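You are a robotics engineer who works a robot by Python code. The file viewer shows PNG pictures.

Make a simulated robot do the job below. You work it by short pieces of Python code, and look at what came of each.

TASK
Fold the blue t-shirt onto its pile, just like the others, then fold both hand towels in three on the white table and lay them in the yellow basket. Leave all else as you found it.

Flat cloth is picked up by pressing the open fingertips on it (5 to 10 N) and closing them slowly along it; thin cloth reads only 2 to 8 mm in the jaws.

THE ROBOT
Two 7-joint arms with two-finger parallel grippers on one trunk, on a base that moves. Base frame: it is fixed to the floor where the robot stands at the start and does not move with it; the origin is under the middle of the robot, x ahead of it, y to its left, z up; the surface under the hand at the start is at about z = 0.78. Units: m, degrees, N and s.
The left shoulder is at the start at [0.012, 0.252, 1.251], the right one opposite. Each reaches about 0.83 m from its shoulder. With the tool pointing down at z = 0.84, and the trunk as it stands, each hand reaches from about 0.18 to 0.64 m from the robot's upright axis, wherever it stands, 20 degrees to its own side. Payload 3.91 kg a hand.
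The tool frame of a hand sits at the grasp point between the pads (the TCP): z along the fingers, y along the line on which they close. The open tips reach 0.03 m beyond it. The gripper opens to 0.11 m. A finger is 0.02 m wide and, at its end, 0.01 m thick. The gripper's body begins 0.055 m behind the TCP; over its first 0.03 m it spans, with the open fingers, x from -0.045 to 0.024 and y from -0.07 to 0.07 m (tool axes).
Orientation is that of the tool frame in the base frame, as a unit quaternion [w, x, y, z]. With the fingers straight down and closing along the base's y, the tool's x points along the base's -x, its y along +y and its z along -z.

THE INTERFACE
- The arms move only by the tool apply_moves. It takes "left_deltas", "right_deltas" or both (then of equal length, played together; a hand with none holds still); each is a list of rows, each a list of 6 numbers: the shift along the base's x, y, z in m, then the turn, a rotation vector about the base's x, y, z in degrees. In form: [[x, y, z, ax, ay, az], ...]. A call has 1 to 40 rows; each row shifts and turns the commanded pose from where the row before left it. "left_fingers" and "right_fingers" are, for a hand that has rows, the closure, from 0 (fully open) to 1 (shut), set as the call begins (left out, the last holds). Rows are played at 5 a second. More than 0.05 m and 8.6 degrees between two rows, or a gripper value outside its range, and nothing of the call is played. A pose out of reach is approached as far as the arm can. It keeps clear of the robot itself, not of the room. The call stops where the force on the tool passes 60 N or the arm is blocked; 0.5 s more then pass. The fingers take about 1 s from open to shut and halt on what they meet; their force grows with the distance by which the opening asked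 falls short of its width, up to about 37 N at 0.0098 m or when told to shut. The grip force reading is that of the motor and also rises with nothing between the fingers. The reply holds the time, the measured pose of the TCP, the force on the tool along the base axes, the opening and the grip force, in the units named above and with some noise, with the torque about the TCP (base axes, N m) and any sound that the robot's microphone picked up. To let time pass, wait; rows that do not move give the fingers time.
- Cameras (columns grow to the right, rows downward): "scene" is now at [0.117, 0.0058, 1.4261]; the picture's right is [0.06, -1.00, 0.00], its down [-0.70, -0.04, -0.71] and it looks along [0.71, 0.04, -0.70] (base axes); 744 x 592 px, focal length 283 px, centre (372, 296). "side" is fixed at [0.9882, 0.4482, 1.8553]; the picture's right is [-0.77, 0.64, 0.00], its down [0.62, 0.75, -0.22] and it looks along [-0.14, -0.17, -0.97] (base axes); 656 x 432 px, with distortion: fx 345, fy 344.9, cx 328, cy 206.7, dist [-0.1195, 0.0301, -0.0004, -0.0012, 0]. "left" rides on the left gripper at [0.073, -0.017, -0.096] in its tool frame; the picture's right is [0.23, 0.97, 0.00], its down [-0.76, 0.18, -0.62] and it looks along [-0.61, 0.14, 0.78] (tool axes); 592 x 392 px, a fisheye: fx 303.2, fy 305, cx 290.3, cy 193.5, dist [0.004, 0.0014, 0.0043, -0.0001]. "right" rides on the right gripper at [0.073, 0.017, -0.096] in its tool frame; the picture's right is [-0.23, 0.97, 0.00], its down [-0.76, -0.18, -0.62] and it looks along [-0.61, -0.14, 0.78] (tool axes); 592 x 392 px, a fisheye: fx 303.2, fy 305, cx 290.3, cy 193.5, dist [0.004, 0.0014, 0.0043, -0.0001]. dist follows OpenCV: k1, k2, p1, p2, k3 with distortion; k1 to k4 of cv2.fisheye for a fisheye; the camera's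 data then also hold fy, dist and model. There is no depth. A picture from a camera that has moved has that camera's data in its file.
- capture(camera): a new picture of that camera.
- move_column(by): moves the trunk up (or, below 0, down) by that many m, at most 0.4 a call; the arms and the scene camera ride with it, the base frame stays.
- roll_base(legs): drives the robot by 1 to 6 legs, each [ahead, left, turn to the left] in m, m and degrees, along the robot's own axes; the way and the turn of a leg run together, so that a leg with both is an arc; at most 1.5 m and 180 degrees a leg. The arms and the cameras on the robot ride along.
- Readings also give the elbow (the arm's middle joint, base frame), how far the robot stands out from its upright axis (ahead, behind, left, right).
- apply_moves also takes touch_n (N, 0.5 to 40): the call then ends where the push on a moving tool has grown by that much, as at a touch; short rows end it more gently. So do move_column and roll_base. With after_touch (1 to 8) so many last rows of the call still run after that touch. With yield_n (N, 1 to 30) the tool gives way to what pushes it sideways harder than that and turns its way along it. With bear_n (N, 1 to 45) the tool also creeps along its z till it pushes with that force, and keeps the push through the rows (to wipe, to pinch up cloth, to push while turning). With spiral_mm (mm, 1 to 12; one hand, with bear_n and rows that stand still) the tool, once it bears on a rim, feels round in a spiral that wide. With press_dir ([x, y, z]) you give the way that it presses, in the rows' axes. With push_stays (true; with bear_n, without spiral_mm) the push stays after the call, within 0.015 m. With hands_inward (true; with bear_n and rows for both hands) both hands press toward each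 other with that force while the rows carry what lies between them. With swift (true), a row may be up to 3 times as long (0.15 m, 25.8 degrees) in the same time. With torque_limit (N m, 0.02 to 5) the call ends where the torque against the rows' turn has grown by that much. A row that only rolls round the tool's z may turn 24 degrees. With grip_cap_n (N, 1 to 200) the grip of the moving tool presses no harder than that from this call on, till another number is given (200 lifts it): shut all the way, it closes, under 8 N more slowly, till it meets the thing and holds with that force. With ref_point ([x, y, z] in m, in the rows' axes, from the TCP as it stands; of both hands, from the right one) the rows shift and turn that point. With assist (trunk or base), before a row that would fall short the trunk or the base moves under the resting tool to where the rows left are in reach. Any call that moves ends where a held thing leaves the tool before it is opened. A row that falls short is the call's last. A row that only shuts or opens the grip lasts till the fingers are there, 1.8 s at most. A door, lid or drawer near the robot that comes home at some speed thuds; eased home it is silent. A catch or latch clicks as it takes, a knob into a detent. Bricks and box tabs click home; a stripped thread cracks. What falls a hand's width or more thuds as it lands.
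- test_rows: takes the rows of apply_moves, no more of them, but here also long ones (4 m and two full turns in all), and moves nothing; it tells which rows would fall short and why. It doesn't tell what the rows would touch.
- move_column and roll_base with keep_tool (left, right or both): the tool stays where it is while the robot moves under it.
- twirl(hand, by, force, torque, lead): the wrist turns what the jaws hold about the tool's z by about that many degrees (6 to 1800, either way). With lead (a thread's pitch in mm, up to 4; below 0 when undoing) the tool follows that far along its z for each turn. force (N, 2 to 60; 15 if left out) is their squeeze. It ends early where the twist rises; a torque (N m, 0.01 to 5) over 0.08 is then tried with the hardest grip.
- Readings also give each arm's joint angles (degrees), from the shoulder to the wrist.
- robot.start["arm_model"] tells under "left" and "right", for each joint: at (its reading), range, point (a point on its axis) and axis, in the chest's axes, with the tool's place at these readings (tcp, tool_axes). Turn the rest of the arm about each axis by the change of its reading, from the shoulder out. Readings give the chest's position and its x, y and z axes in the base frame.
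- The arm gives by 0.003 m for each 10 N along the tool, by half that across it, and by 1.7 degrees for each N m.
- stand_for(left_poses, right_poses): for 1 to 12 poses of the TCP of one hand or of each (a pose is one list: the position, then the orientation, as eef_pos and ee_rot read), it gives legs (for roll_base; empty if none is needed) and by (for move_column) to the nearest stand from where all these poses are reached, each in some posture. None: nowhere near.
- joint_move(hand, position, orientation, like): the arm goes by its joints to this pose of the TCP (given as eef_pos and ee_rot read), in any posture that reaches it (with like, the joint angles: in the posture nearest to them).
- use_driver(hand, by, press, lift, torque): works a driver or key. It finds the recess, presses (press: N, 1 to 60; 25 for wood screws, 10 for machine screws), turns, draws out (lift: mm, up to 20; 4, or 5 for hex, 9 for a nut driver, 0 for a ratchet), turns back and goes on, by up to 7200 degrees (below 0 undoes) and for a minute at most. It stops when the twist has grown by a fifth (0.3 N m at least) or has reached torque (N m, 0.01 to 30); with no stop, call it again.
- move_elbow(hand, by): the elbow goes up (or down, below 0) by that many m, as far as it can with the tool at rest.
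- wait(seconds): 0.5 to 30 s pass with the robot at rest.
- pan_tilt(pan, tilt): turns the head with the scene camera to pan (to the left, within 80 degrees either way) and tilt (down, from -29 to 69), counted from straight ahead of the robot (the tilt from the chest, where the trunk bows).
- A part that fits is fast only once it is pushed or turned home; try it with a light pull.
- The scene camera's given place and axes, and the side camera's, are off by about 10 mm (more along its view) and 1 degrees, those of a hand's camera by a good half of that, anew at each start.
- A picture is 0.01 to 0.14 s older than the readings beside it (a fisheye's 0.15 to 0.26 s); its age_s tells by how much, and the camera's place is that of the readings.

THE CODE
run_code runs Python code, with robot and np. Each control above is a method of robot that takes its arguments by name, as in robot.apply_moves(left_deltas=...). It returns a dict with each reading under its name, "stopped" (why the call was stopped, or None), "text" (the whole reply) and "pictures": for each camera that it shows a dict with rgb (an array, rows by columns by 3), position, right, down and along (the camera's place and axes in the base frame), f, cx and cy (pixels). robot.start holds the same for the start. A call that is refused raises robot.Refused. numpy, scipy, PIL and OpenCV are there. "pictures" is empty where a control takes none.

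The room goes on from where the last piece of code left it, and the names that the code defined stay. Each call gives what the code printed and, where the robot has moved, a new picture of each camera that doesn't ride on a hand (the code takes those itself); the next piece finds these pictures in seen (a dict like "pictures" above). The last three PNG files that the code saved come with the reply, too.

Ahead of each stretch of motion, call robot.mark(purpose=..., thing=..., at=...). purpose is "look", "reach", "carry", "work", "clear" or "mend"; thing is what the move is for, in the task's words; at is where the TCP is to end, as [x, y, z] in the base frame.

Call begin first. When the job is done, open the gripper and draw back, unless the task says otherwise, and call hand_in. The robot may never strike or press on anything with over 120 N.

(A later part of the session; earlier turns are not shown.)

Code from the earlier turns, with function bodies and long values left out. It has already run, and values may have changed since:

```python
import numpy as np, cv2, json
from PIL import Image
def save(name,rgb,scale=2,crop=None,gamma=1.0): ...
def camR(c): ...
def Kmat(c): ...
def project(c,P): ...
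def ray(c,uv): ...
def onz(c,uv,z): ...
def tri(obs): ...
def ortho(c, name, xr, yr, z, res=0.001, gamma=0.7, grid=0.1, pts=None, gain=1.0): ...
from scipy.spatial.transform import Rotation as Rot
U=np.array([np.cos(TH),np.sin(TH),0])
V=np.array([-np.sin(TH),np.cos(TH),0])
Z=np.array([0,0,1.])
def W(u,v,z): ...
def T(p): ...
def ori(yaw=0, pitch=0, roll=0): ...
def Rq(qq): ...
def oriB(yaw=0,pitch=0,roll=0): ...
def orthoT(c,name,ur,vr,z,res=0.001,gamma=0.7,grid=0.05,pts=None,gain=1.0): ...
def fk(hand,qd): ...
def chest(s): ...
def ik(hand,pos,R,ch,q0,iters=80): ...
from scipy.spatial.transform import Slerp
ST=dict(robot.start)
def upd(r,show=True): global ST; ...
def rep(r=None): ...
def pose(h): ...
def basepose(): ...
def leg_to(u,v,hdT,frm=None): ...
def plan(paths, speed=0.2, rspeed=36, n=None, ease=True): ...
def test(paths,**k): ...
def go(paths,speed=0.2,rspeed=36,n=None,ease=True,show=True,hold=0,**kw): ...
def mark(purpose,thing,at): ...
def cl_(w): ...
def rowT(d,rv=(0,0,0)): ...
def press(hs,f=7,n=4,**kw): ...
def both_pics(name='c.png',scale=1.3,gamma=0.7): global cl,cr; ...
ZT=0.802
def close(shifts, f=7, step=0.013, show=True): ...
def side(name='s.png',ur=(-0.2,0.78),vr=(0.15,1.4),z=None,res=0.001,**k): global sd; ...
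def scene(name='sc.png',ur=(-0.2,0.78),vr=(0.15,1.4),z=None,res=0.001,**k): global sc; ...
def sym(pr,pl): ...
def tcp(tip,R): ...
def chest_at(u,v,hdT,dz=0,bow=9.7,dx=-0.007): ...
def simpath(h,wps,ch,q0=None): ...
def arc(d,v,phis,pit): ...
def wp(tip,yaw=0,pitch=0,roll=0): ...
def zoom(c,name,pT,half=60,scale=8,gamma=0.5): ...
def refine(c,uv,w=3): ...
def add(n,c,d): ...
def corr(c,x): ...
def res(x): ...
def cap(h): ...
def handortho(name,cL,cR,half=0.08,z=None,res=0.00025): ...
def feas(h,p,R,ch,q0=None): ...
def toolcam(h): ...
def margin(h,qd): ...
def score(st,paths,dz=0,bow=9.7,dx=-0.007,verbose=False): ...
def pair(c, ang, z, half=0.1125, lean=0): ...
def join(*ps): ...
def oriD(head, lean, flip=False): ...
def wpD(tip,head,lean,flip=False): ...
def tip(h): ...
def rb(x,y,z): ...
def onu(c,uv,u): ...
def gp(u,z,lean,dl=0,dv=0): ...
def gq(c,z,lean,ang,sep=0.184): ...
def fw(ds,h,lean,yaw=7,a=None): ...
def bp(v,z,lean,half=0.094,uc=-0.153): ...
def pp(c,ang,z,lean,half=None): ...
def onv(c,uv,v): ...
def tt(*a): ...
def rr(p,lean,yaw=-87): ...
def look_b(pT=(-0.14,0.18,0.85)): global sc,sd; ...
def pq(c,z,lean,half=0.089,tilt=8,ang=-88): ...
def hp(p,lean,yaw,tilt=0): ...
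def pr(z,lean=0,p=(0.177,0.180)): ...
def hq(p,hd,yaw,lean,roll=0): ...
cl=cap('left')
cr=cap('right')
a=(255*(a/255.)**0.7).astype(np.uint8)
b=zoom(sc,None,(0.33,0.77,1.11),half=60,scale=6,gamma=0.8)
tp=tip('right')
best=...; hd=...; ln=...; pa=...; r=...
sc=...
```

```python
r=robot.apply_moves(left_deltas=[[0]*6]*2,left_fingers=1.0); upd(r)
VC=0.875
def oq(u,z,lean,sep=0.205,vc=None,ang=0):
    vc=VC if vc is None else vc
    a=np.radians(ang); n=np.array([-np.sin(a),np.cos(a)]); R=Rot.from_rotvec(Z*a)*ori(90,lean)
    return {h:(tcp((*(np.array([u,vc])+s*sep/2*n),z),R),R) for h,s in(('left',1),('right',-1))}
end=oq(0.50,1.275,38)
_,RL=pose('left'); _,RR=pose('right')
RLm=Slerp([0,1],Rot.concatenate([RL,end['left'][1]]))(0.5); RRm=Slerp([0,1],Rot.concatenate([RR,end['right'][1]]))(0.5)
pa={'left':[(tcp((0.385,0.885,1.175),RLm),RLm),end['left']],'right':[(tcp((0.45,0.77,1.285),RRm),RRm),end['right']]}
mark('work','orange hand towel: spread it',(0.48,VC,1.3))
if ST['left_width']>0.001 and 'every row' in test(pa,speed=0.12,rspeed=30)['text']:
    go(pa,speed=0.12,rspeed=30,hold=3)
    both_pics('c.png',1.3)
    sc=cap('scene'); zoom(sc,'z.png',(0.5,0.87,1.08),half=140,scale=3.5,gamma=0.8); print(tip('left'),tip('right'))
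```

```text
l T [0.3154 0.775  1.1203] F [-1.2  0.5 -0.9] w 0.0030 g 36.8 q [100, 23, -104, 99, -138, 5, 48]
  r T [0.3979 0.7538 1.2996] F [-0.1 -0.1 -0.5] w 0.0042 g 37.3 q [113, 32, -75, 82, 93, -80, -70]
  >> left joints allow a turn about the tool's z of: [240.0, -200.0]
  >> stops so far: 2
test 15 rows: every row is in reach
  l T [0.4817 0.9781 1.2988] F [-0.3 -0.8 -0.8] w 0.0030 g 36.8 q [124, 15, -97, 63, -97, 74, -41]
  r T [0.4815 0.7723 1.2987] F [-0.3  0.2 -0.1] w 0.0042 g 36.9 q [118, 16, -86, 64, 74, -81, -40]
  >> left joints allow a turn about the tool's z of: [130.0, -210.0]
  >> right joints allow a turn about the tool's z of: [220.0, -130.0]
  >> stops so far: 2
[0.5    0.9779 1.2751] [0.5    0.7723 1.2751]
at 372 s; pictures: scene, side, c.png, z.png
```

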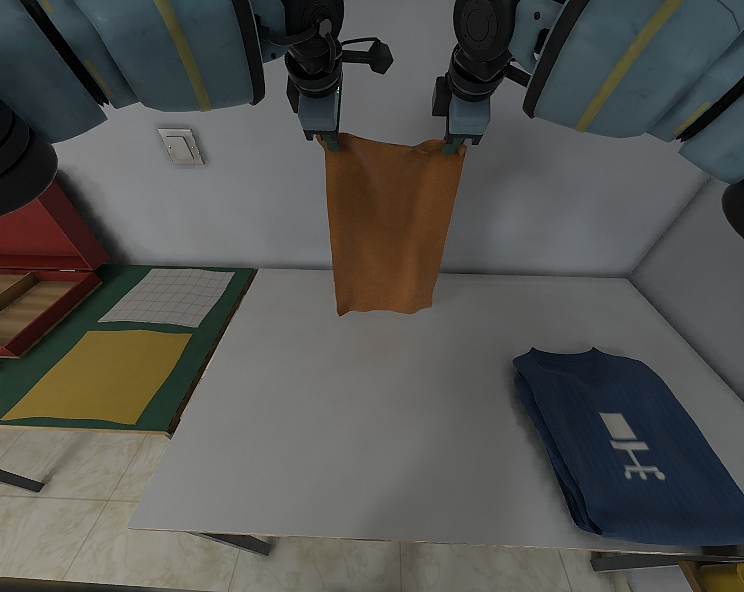

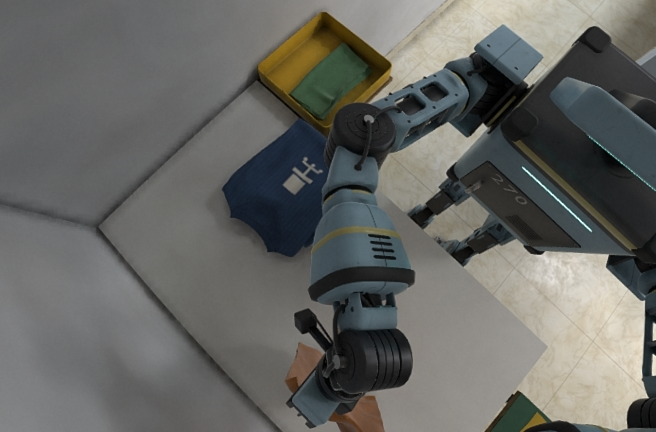

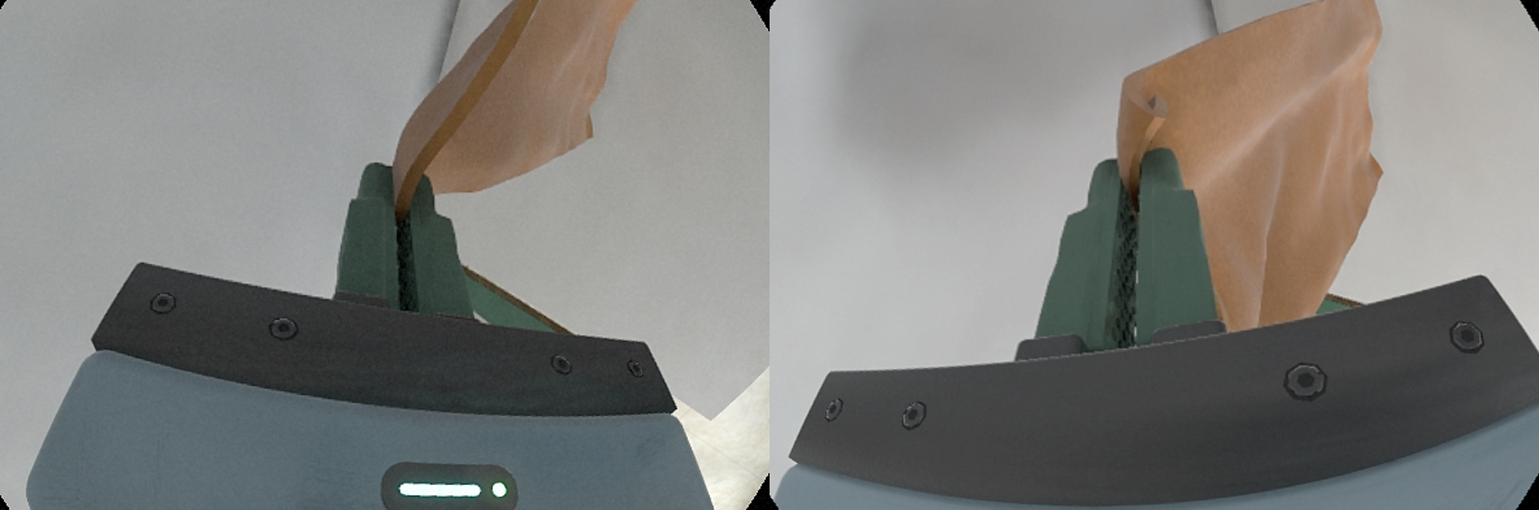

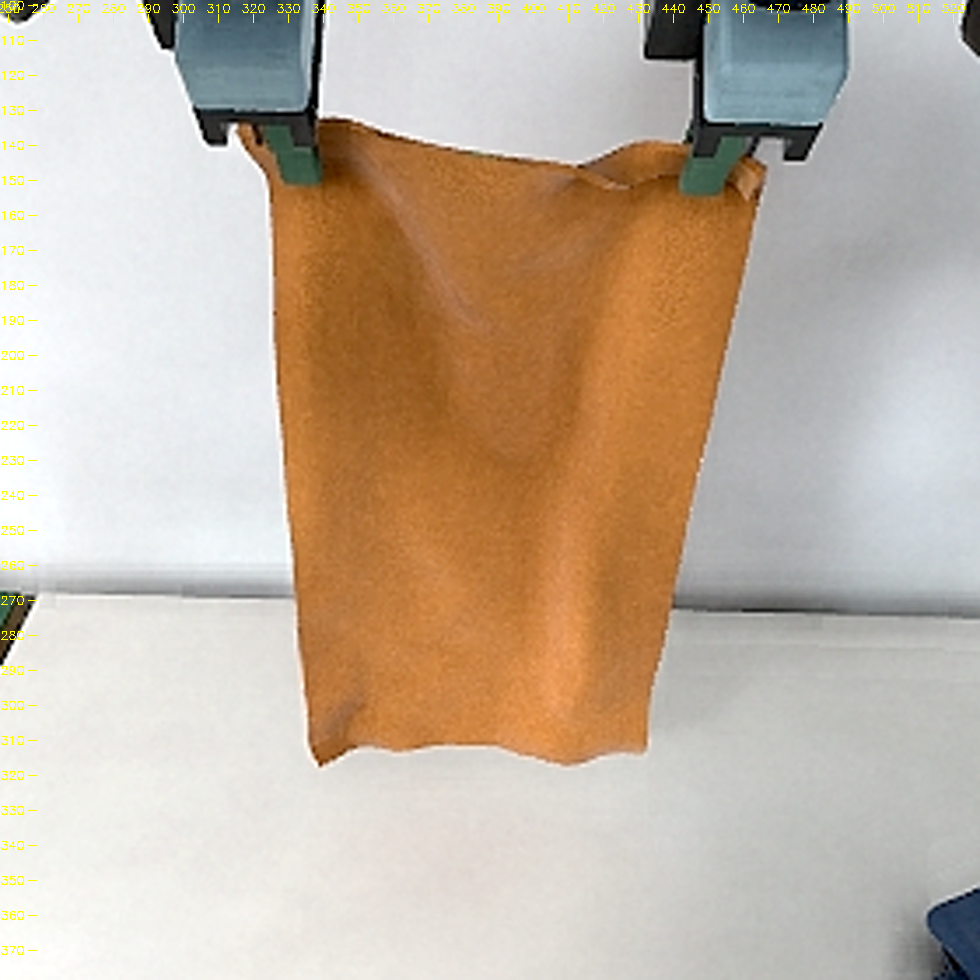

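```python
def onuT(c,uv,u):
    o=T(c['position']); d=ray(c,uv)[0]; dT=np.array([d@U,d@V,d@Z]); return o+dT*(u-o[0])/dT[0]
print(onuT(sc,(339,317),0.505).round(3),onuT(sc,(432,313),0.52).round(3),onuT(sc,(315,134),0.495).round(3),onuT(sc,(467,146),0.5).round(3))
mark('work','orange hand towel: lay it flat',(0.06,VC,0.93))
S=0.212
pa=join(oq(0.45,1.205,38,S),oq(0.33,1.108,30,S),oq(0.19,1.0,16,S),oq(0.065,0.905,0,S))
if 'every row' in test(pa,speed=0.16)['text']:
    go(pa,speed=0.16,hold=1)
    both_pics('c.png',1.3)
    side('s.png',ur=(-0.05,0.55),vr=(0.55,1.2),res=0.0008,z=0.805)
    scene('sc.png',ur=(-0.05,0.55),vr=(0.55,1.2),res=0.0008,z=0.805)
    print(tip('left'),tip('right'))
```

```text
[0.505 1.003 0.804] [0.52  0.731 0.824] [0.495 1.009 1.29 ] [0.5   0.742 1.276]
test 19 rows: every row is in reach
  l T [0.0648 0.9804 0.9344] F [ 0.1 -0.3 -0.4] w 0.0030 g 37.0 q [98, 28, -118, 136, -112, 72, 22]
  r T [0.0651 0.7687 0.9355] F [0.  0.2 0.2] w 0.0042 g 36.5 q [86, 32, -106, 136, 66, -84, 18]
  >> left joints allow a turn about the tool's z of: [210.0, -170.0]
  >> right joints allow a turn about the tool's z of: [170.0, -210.0]
  >> stops so far: 2
[0.0649 0.9806 0.9044] [0.0651 0.7686 0.9055]
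at 377 s; pictures: scene, side, c.png, s.png, sc.png
```

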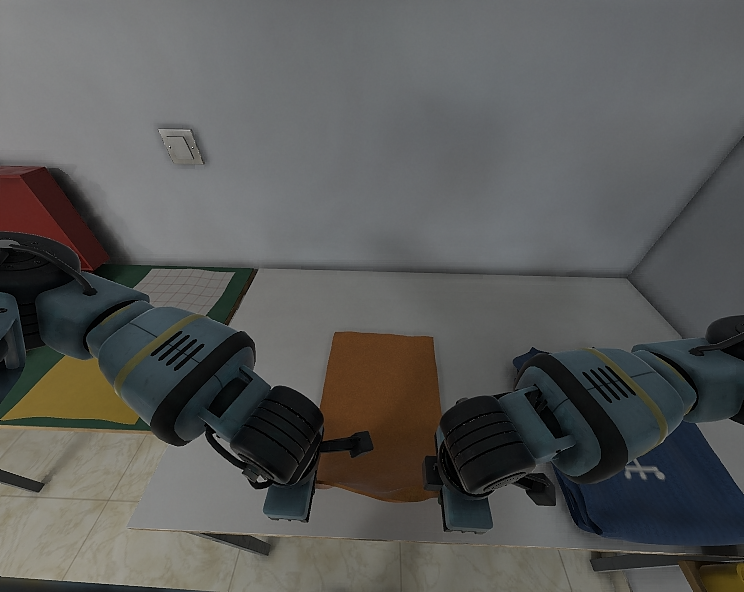

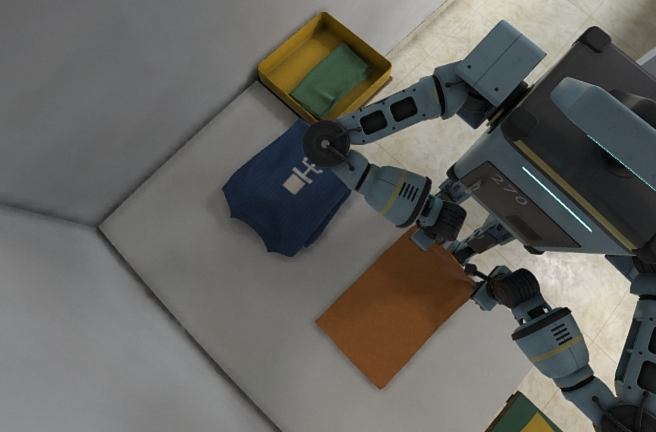

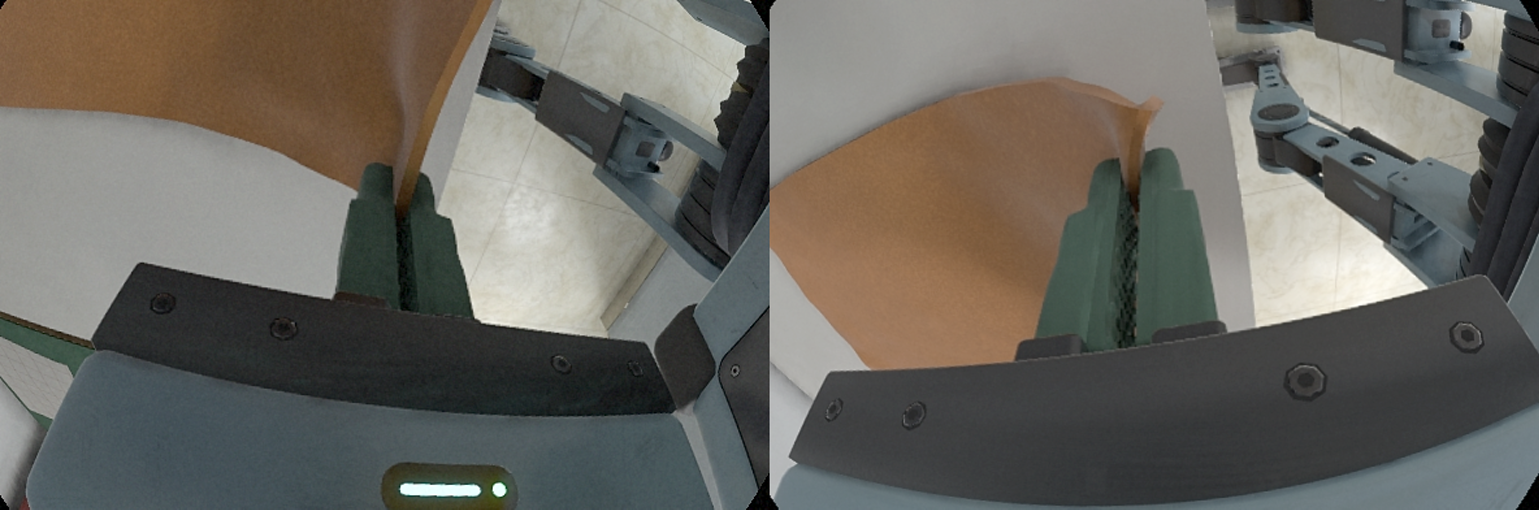

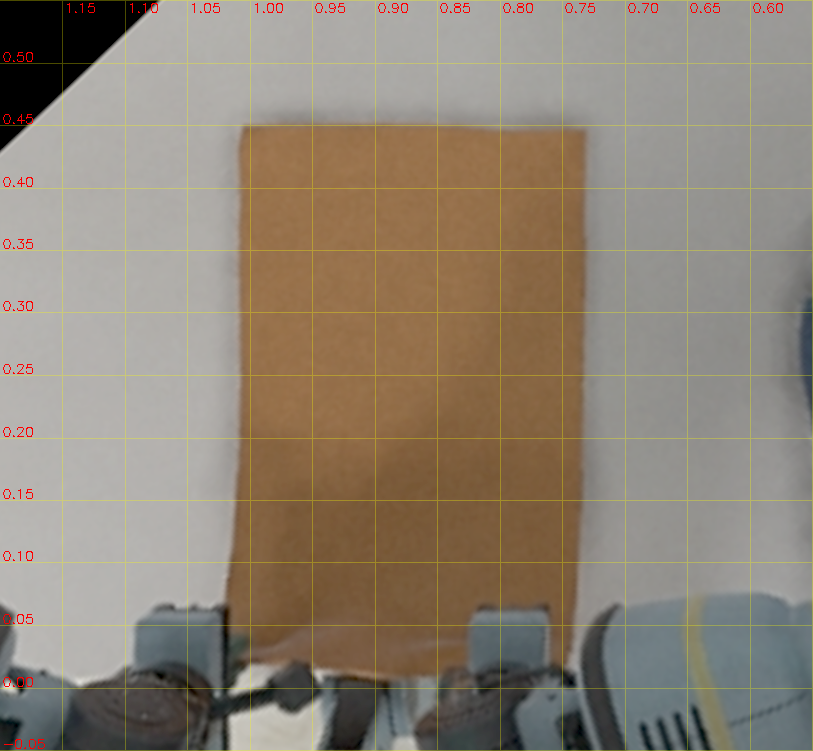

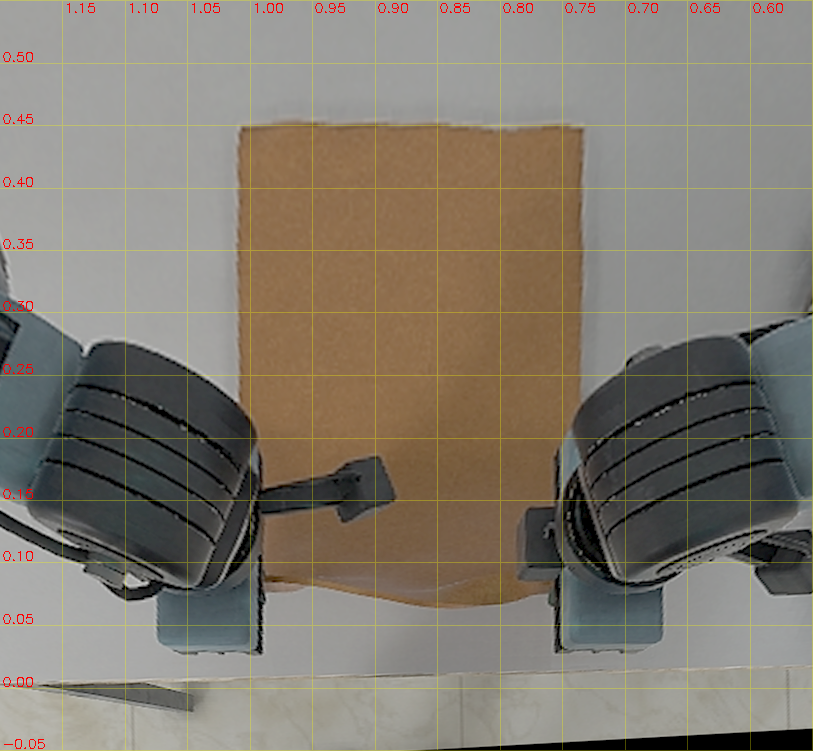

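```python
pts=[onv(cl,(x/1.3,y/1.3),1.008) for x,y in((0,107),(100,112),(190,123),(235,136),(280,152),(320,172),(355,190))]
for p in pts: print(p.round(3))
pts=np.array(pts); tl=tip('left')
L=0.45-pts[0,0]+np.linalg.norm(np.diff(pts[:,[0,2]],axis=0),axis=1).sum()+np.linalg.norm((pts[-1]-tl)[[0,2]])
print('to tips',L)
for x,y in((400,215),(430,120),(488,0)): print([onv(cl,(x/1.3,y/1.3),v).round(3) for v in(0.97,0.96,0.94)])
```

```text
[0.364 1.008 0.813]
[0.258 1.008 0.81 ]
[0.185 1.008 0.812]
[0.151 1.008 0.822]
[0.121 1.008 0.833]
[0.096 1.008 0.848]
[0.076 1.008 0.86 ]
to tips 0.43035096109705767
[array([0.066, 0.97 , 0.935]), array([0.069, 0.96 , 0.95 ]), array([0.076, 0.94 , 0.982])]
[array([0.046, 0.97 , 0.839]), array([0.052, 0.96 , 0.87 ]), array([0.066, 0.94 , 0.932])]
[array([0.676, 0.97 , 3.282]), array([0.581, 0.96 , 2.92 ]), array([0.392, 0.94 , 2.197])]
at 377 s; pictures: none, as the robot has not moved
```

```python
mark('work','orange hand towel: fold the near third',(0.26,VC,0.85))
def oq2(u,h,lean,du=0.0,sep=0.212):
    d=oq(u,ZT+h,lean,sep); R=d['right'][1]
    d['right']=(tcp((u+du,VC-sep/2,ZT+h),R),R); return d
pa=join(oq2(0.11,0.096,-8),oq2(0.16,0.082,-18,-0.002),oq2(0.203,0.054,-28,-0.004),oq2(0.234,0.026,-35,-0.005))
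if 'every row' in test(pa,speed=0.1)['text']:
    go(pa,speed=0.1,hold=1)
    both_pics('c.png',1.3)
    side('s.png',ur=(-0.05,0.55),vr=(0.55,1.2),res=0.0008,z=0.812)
    scene('sc.png',ur=(-0.05,0.55),vr=(0.55,1.2),res=0.0008,z=0.812)
    print(tip('left'),tip('right'))
```

```text
test 12 rows: every row is in reach
  l T [0.2513 0.9814 0.8531] F [-0.4 -0.1 -0.4] w 0.0030 g 36.7 q [83, 12, -109, 58, -66, 88, -48]
  r T [0.2463 0.7694 0.8524] F [-0.1  0.2  0.5] w 0.0042 g 36.6 q [78, 14, -98, 60, 104, -92, -44]
  >> left joints allow a turn about the tool's z of: [120.0, -230.0]
  >> right joints allow a turn about the tool's z of: [220.0, -120.0]
  >> stops so far: 2
[0.2341 0.9812 0.8285] [0.2292 0.7692 0.8278]
at 380 s; pictures: scene, side, c.png, s.png, sc.png
```

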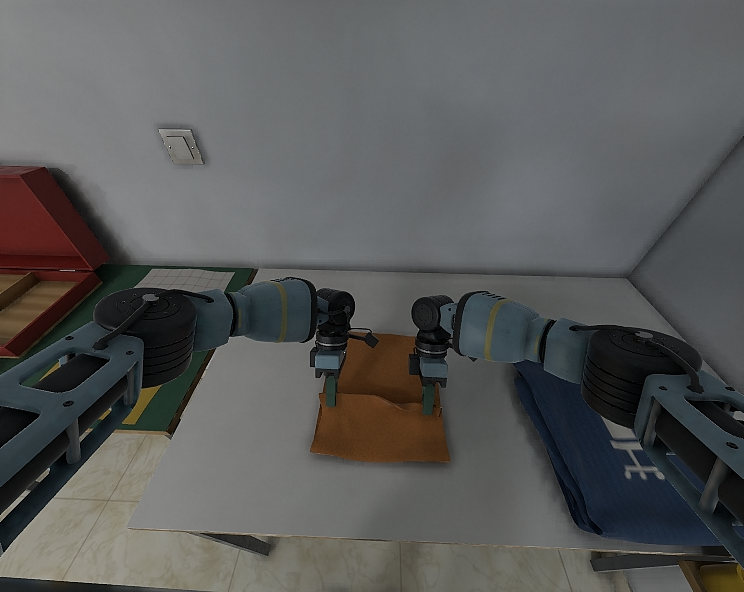

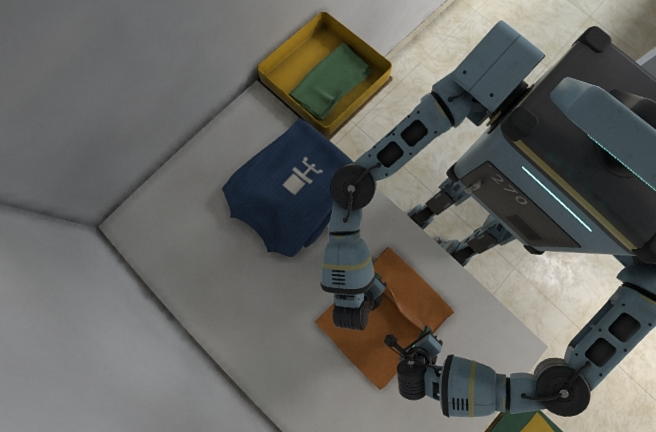

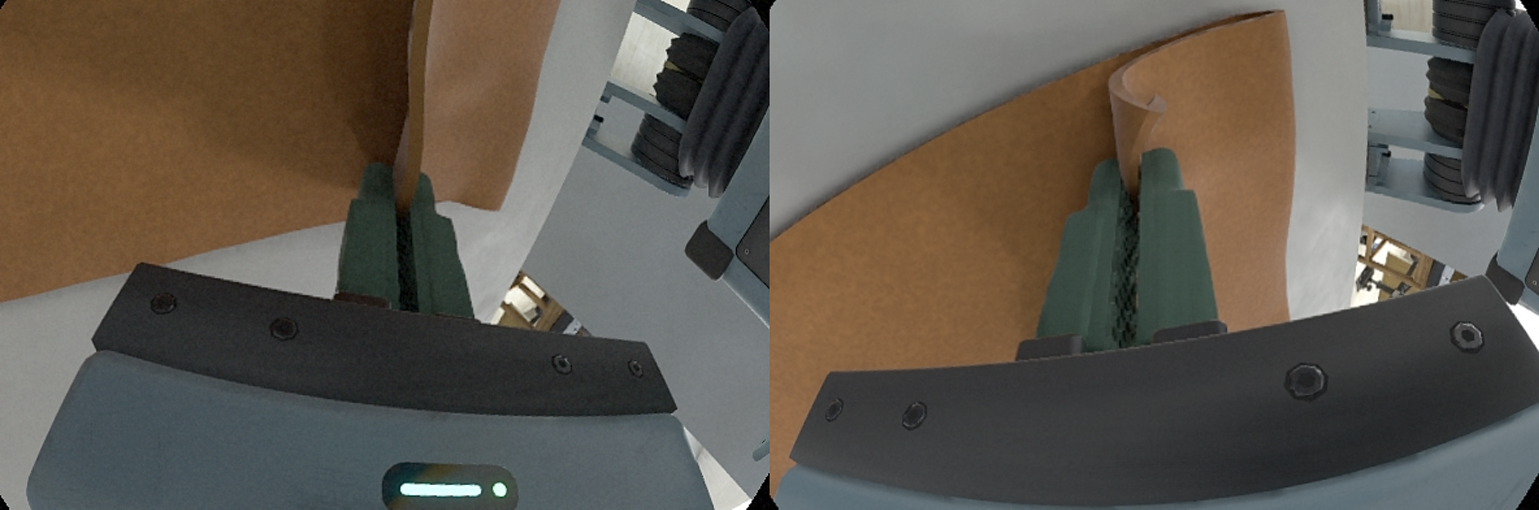

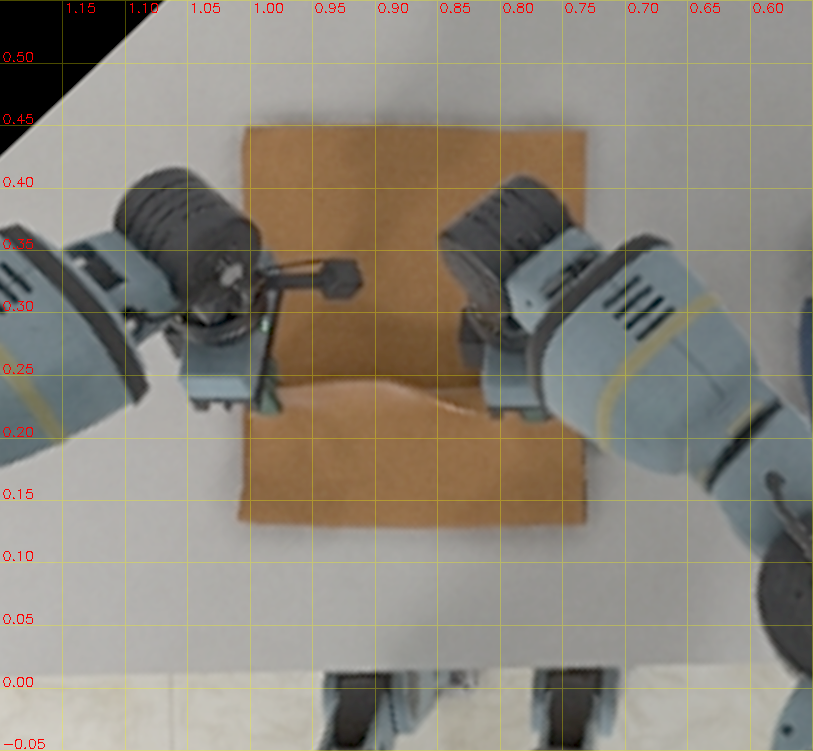

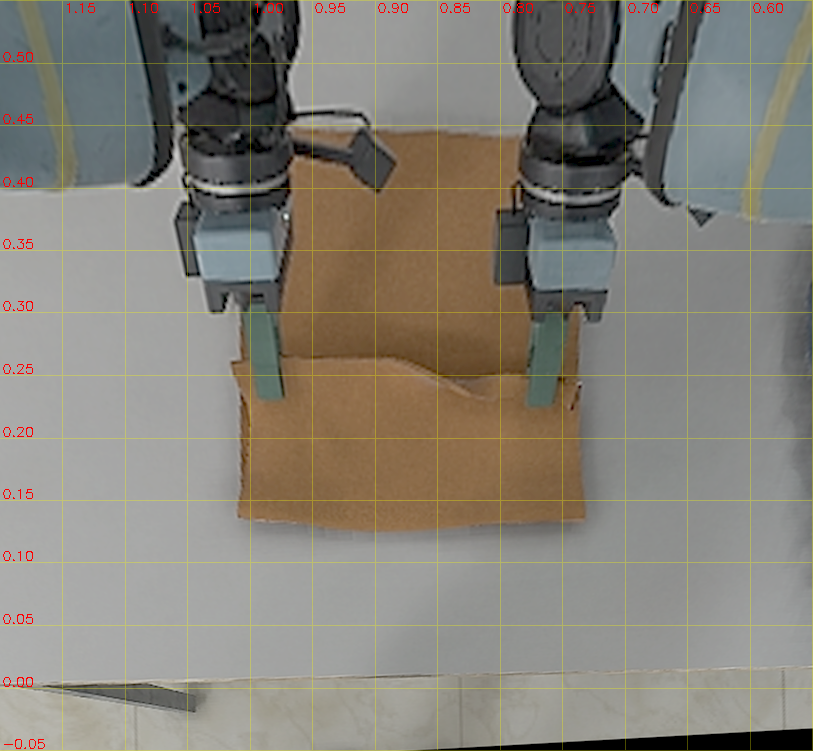

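```python
go(oq2(0.251,0.019,-36,-0.004) and {h:[w] for h,w in oq2(0.251,0.019,-36,-0.004).items()},n=2,ease=False,show=False)
mark('clear','orange hand towel',(0.31,VC,0.89))
r=robot.apply_moves(left_deltas=[[0]*6]*2,right_deltas=[[0]*6]*2,left_fingers=cl_(0.026),right_fingers=cl_(0.026)); upd(r,False)
pa=join(oq2(0.273,0.02,-30,-0.004),oq2(0.298,0.03,-20,0),oq2(0.335,0.065,-8,0))
if 'every row' in test(pa,speed=0.1)['text']:
    go(pa,speed=0.1)
    both_pics('c.png',1.3)
    side('s.png',ur=(-0.05,0.55),vr=(0.55,1.2),res=0.0008,z=0.808)
    scene('sc.png',ur=(-0.05,0.55),vr=(0.55,1.2),res=0.0008,z=0.808)
    print(tip('left'),tip('right'))
    pb=join(oq2(0.41,0.05,0,0,0.22),oq2(0.428,0.003,0,0,0.22))
    test(pb); simpath('left',pb['left'],chest_at(*basepose())); simpath('right',pb['right'],chest_at(*basepose()))
```

```text
test 6 rows: every row is in reach
  l T [0.3388 0.9807 0.8973] F [-0.3 -0.5 -0.6] w 0.0258 g 0.1 q [93, 15, -111, 66, -80, 72, -41]
  r T [0.3393 0.7687 0.8965] F [-0.2  0.2  0.4] w 0.0262 g 0.0 q [87, 17, -101, 67, 92, -77, -39]
  >> left joints allow a turn about the tool's z of: [130.0, -220.0]
  >> right joints allow a turn about the tool's z of: [210.0, -130.0]
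  >> stops so far: 2
[0.3347 0.9808 0.8676] [0.3351 0.7688 0.8668]
test 5 rows: every row is in reach
   l [0.41  0.985 0.882] [ 84.   9. -95.  48. -97.  74. -50.] err 0.000 0.0 [0.16 1.15 1.16]
   l [0.428 0.985 0.835] [ 79.  -3. -91.  20. -98.  70. -65.] err 0.000 0.0 [0.15 1.08 1.13]
   r [0.41  0.765 0.882] [ 79.  10. -83.  50.  73. -79. -50.] err 0.000 0.0 [0.16 0.59 1.14]
   r [0.428 0.765 0.835] [ 75.  -1. -74.  25.  65. -74. -63.] err 0.000 0.0 [0.15 0.66 1.12]
at 384 s; pictures: scene, side, c.png, s.png, sc.png
```

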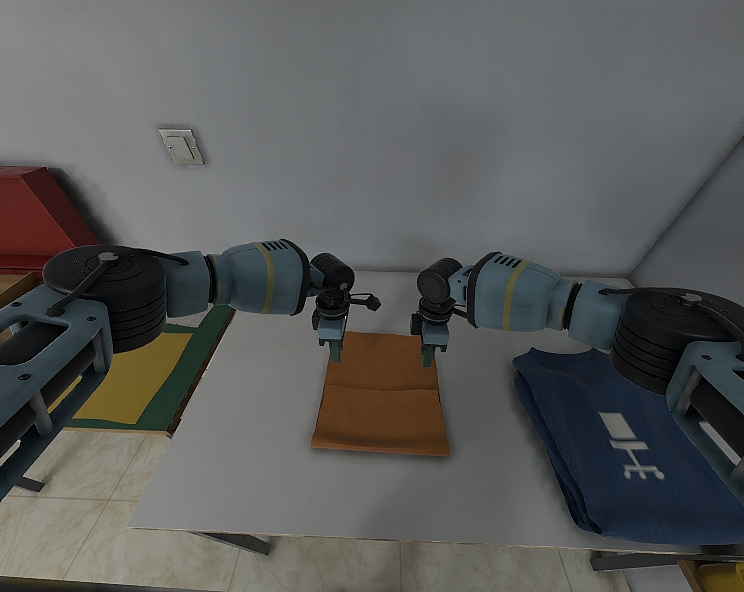

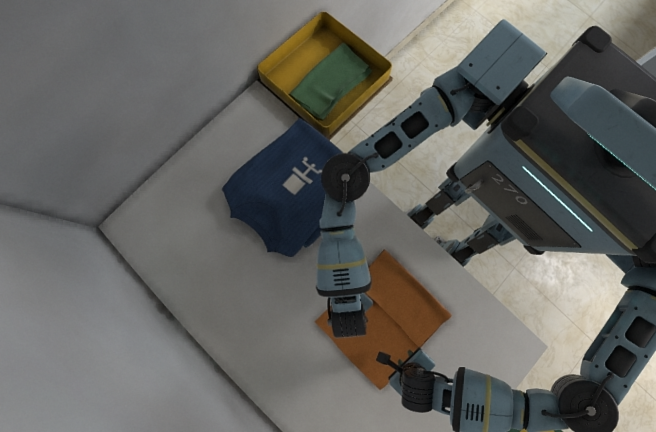

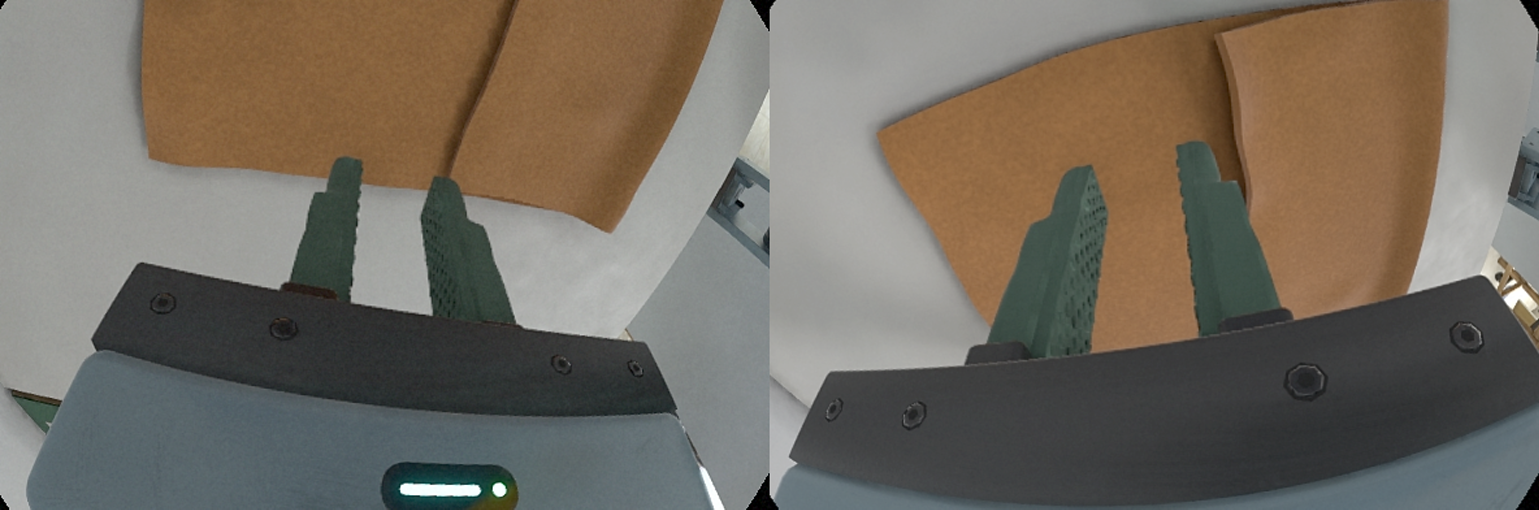

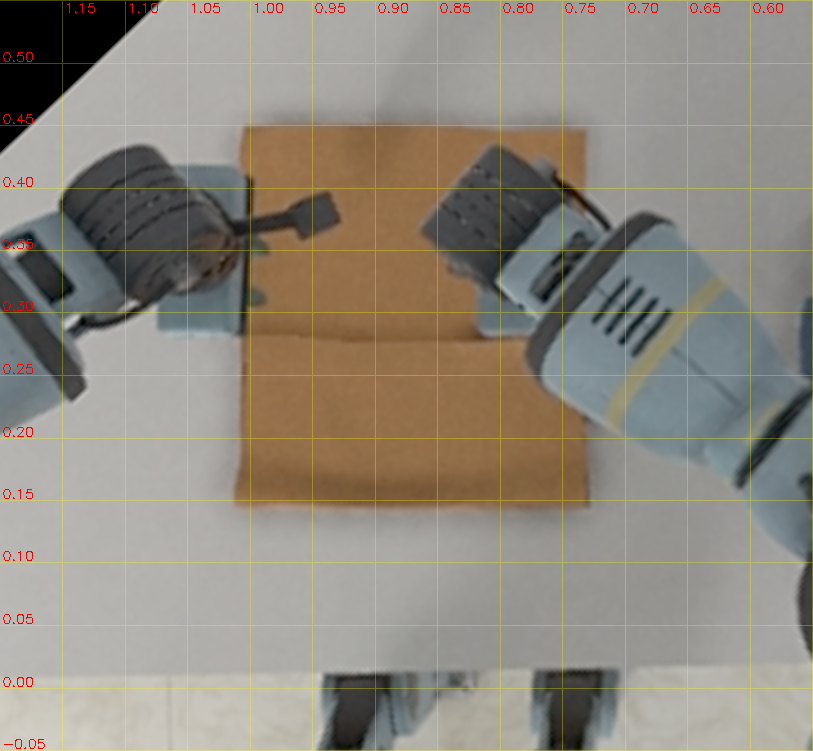

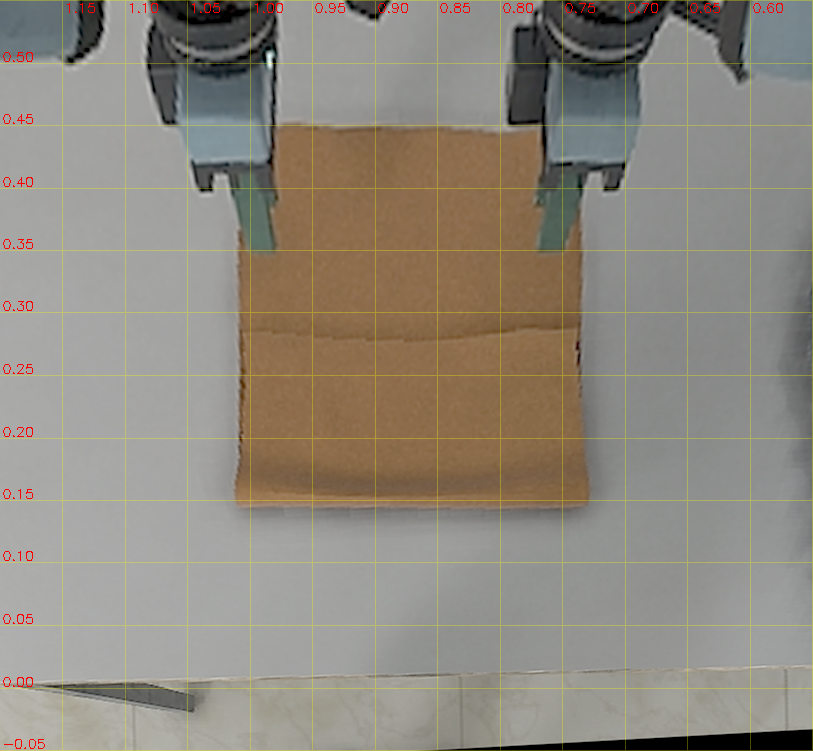

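```python
mark('reach','orange hand towel: far edge',(0.425,0.87,0.835))
r=robot.roll_base(legs=[[0.05,0,0]]); upd(r); print(r['stopped'],basepose())
if not r['stopped']:
    Rg=ori(90,0)
    gL=np.array([0.425,0.978]); gR=np.array([0.422,0.762])
    pa={'left':[(tcp((*gL,ZT+0.017),Rg),Rg)],'right':[(tcp((*gR,ZT+0.017),Rg),Rg)]}
    if 'every row' in test(pa,speed=0.09)['text']:
        go(pa,speed=0.09,left_fingers=cl_(0.038),right_fingers=cl_(0.038))
        both_pics('c.png',1.3)
        handortho('h.png',gL,gR,half=0.06,z=ZT+0.004,res=0.0002)
        print(tip('left'),tip('right'))
```

```text
l T [0.3875 0.9809 0.8975] F [-0.2 -0.2 -0.4] w 0.0258 g 0.1 q [93, 15, -111, 66, -80, 72, -41]
  r T [0.3879 0.7687 0.8978] F [-0.5  0.4  0.5] w 0.0262 g 0.0 q [87, 17, -101, 67, 92, -77, -39]
  >> stops so far: 2
None (np.float64(-0.11823917200504284), np.float64(0.8754905300479051), np.float64(0.2999999999999998))
test 5 rows: every row is in reach
  l T [0.4257 0.9781 0.8486] F [-0.2 -0.3 -0.3] w 0.0380 g 0.0 q [88, 10, -112, 56, -86, 64, -44]
  r T [0.4234 0.7625 0.849 ] F [-0.2  0.2  0.6] w 0.0384 g 0.1 q [83, 14, -102, 58, 84, -69, -42]
  >> left joints allow a turn about the tool's z of: [120.0, -220.0]
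  >> right joints allow a turn about the tool's z of: [210.0, -130.0]
  >> stops so far: 2
[0.4257 0.9783 0.8186] [0.4234 0.7624 0.819 ]
at 387 s; pictures: scene, side, c.png, h.png
```

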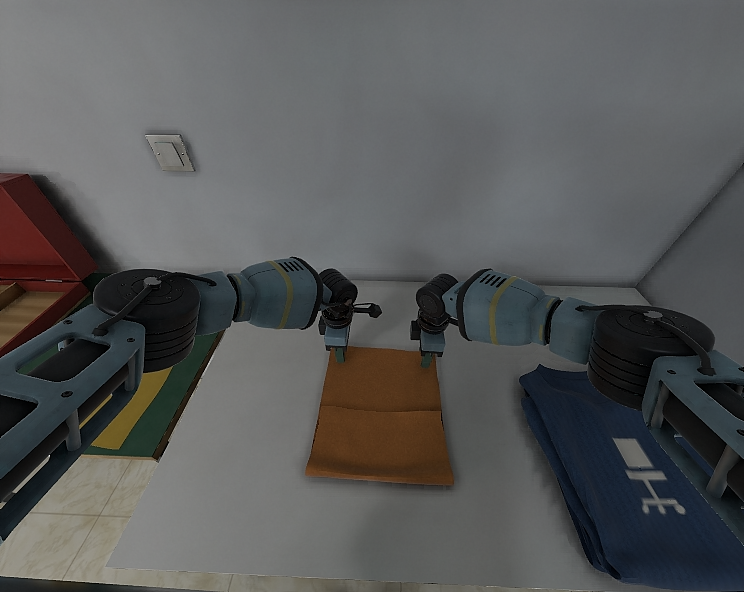

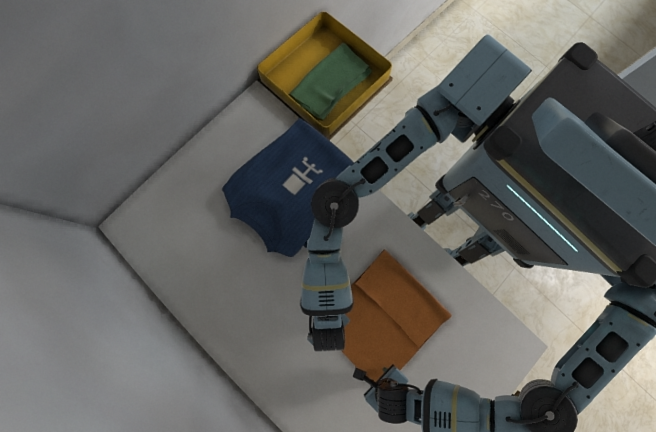

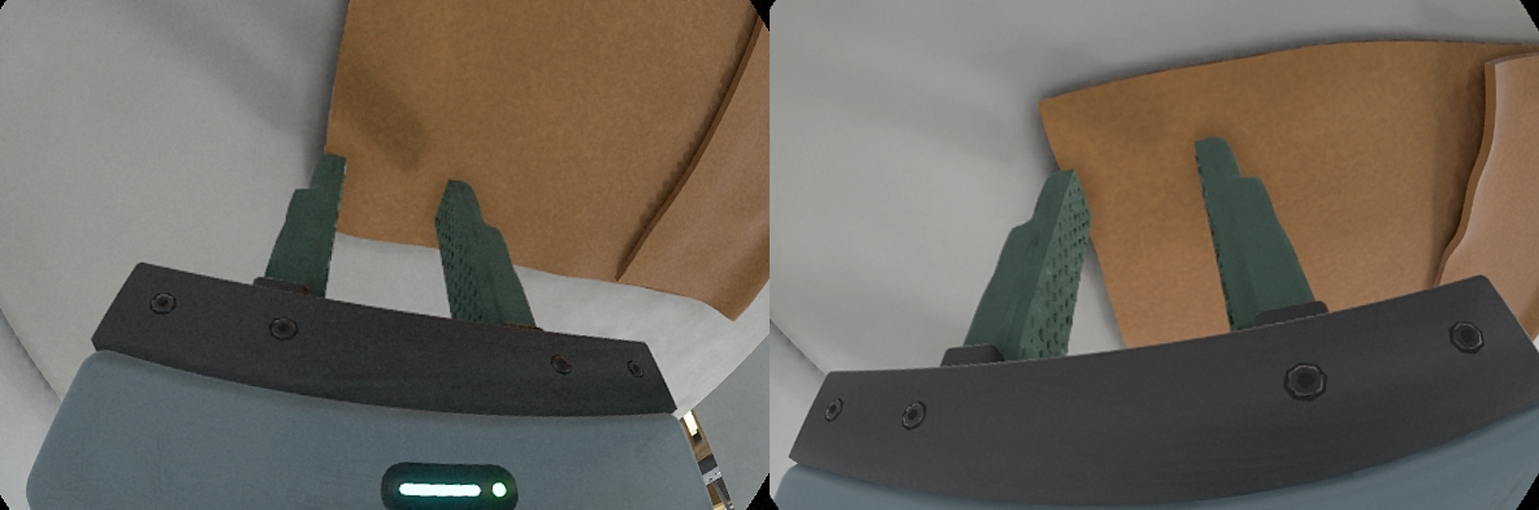

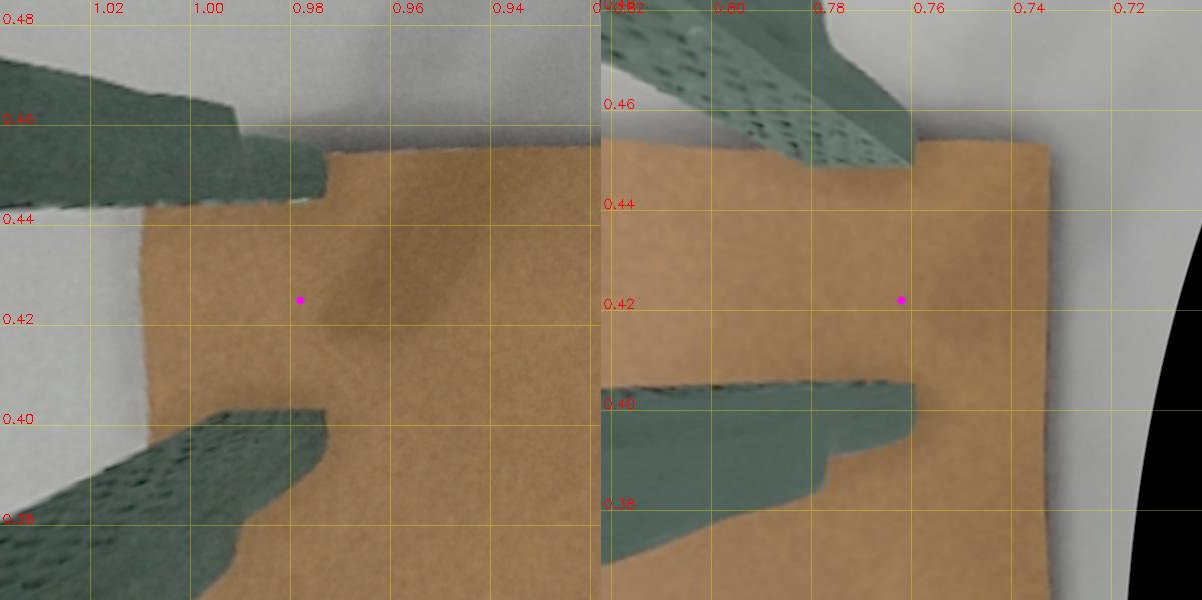

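```python
gL=np.array([0.4285,0.980]); gR=np.array([0.427,0.761])
Rg=ori(90,-1)
go({'left':[(tcp((*gL,ZT+0.006),Rg),Rg)],'right':[(tcp((*gR,ZT+0.006),Rg),Rg)]},n=2,ease=False,show=False)
press(['left','right'],f=8,n=5)
close({'left':(-0.012,0,0),'right':(-0.012,0,0)},f=8)
both_pics('c.png',1.3); print(tip('left'),tip('right'))
```

```text
l T [0.429  0.9797 0.8351] F [-0.4  1.2  8. ] w 0.0380 g 0.1 q [85, 8, -112, 50, -85, 64, -47]
  r T [0.4266 0.7606 0.8355] F [-0.4 -1.3  9. ] w 0.0380 g 0.1 q [81, 12, -101, 54, 85, -68, -45]
  >> left joints allow a turn about the tool's z of: [120.0, -220.0]
  >> right joints allow a turn about the tool's z of: [220.0, -120.0]
  >> stops so far: 2
1 389.5 [(0.0258, 6.2, 0.8353), (0.0262, 6.9, 0.8359)] None
2 390.6 [(0.0148, 7.6, 0.8355), (0.0129, 7.8, 0.836)] None
3 391.7 [(0.0038, 7.2, 0.8352), (0.0046, 8.4, 0.8358)] None
  l T [0.418  0.9787 0.8352] F [ 2.4 -0.6  7.2] w 0.0038 g 37.3 q [86, 10, -112, 56, -86, 63, -44]
  r T [0.4162 0.7624 0.8358] F [0.9 2.4 8.4] w 0.0046 g 9.5 q [81, 14, -101, 59, 84, -67, -42]
  >> left joints allow a turn about the tool's z of: [120.0, -220.0]
  >> right joints allow a turn about the tool's z of: [210.0, -130.0]
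  >> stops so far: 2
[0.4177 0.9785 0.8052] [0.4159 0.7629 0.8058]
at 392 s; pictures: scene, side, c.png
```

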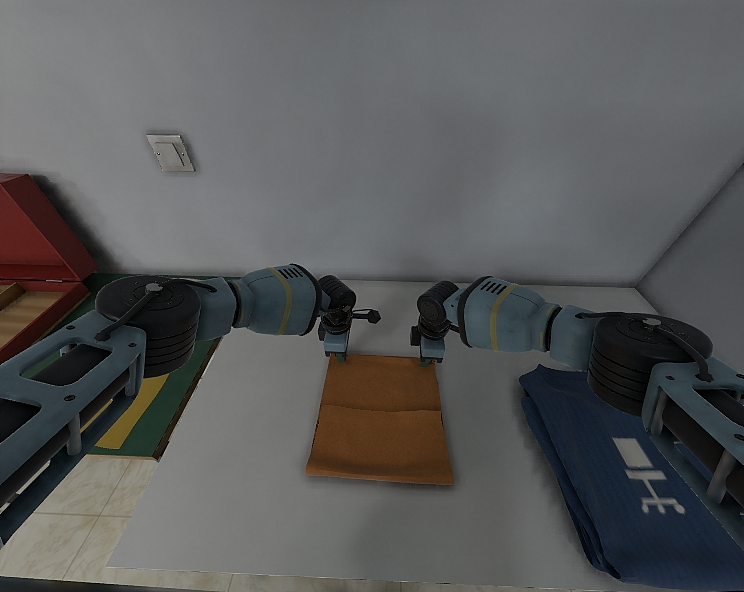

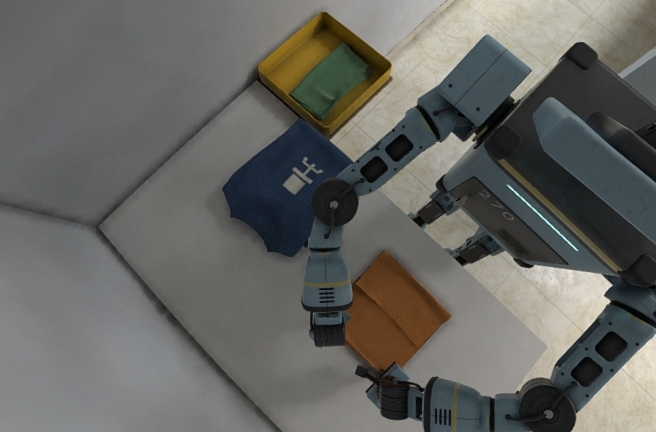

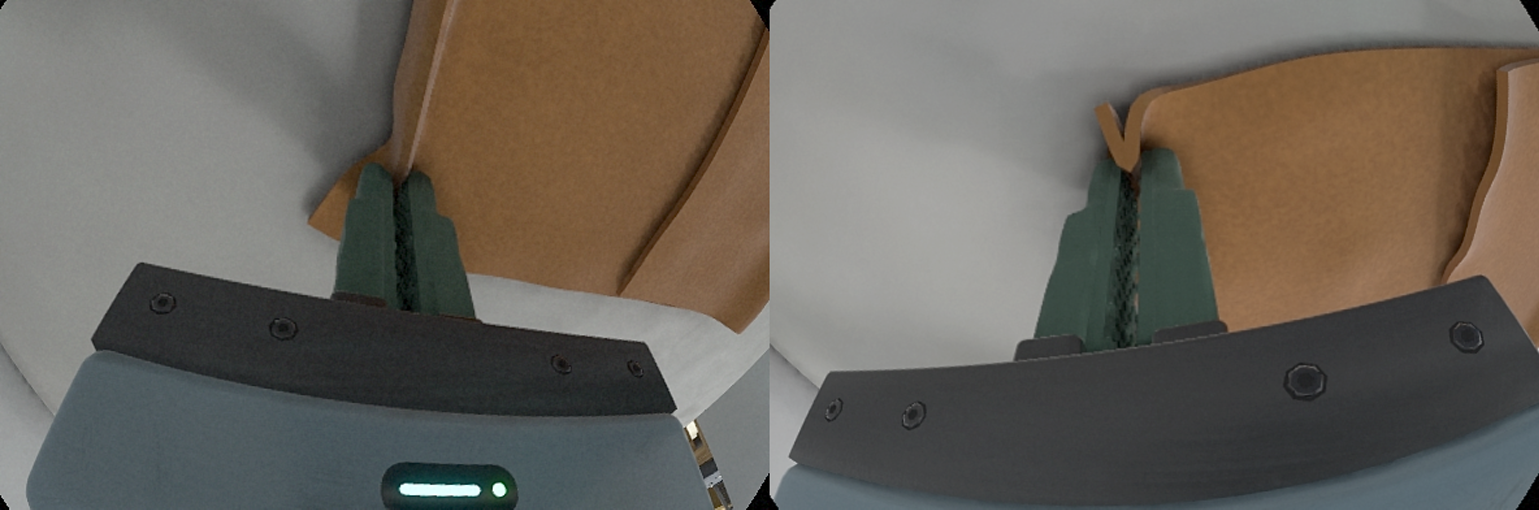

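```python
L0=tip('left');R0=tip('right');aT=np.array([1.0,0,0])
mark('work','orange hand towel: fold the far third',(0.19,0.87,0.85))
f_=lambda ds,h,lean: fw(ds,h,lean,yaw=0)
pa=join(f_(-0.03,0.042,4),f_(-0.095,0.082,16),f_(-0.155,0.066,28),f_(-0.185,0.046,34),f_(-0.205,0.03,38))
if 'every row' in test(pa,speed=0.11)['text']:
    go(pa,speed=0.11,hold=1)
    both_pics('c.png',1.3)
    side('s.png',ur=(-0.05,0.5),vr=(0.6,1.15),res=0.0008,z=0.815)
    handortho('h.png',(0.22,0.96),(0.22,0.78),half=0.1,z=ZT+0.013,res=0.0003)
    print(tip('left'),tip('right'))
```

```text
test 14 rows: every row is in reach
  l T [0.193  0.9791 0.8532] F [ 0.5 -3.5 -0.3] w 0.0034 g 36.6 q [86, 20, -132, 127, -164, 86, 40]
  r T [0.1908 0.762  0.8523] F [-0.6  3.1  0.3] w 0.0046 g 9.2 q [75, 28, -122, 127, 11, -90, 29]
  >> left joints allow a turn about the tool's z of: [230.0, -130.0]
  >> right joints allow a turn about the tool's z of: [210.0, -230.0]
  >> stops so far: 2
[0.2113 0.9789 0.8295] [0.209  0.7619 0.8285]
at 395 s; pictures: scene, side, c.png, s.png, h.png
```

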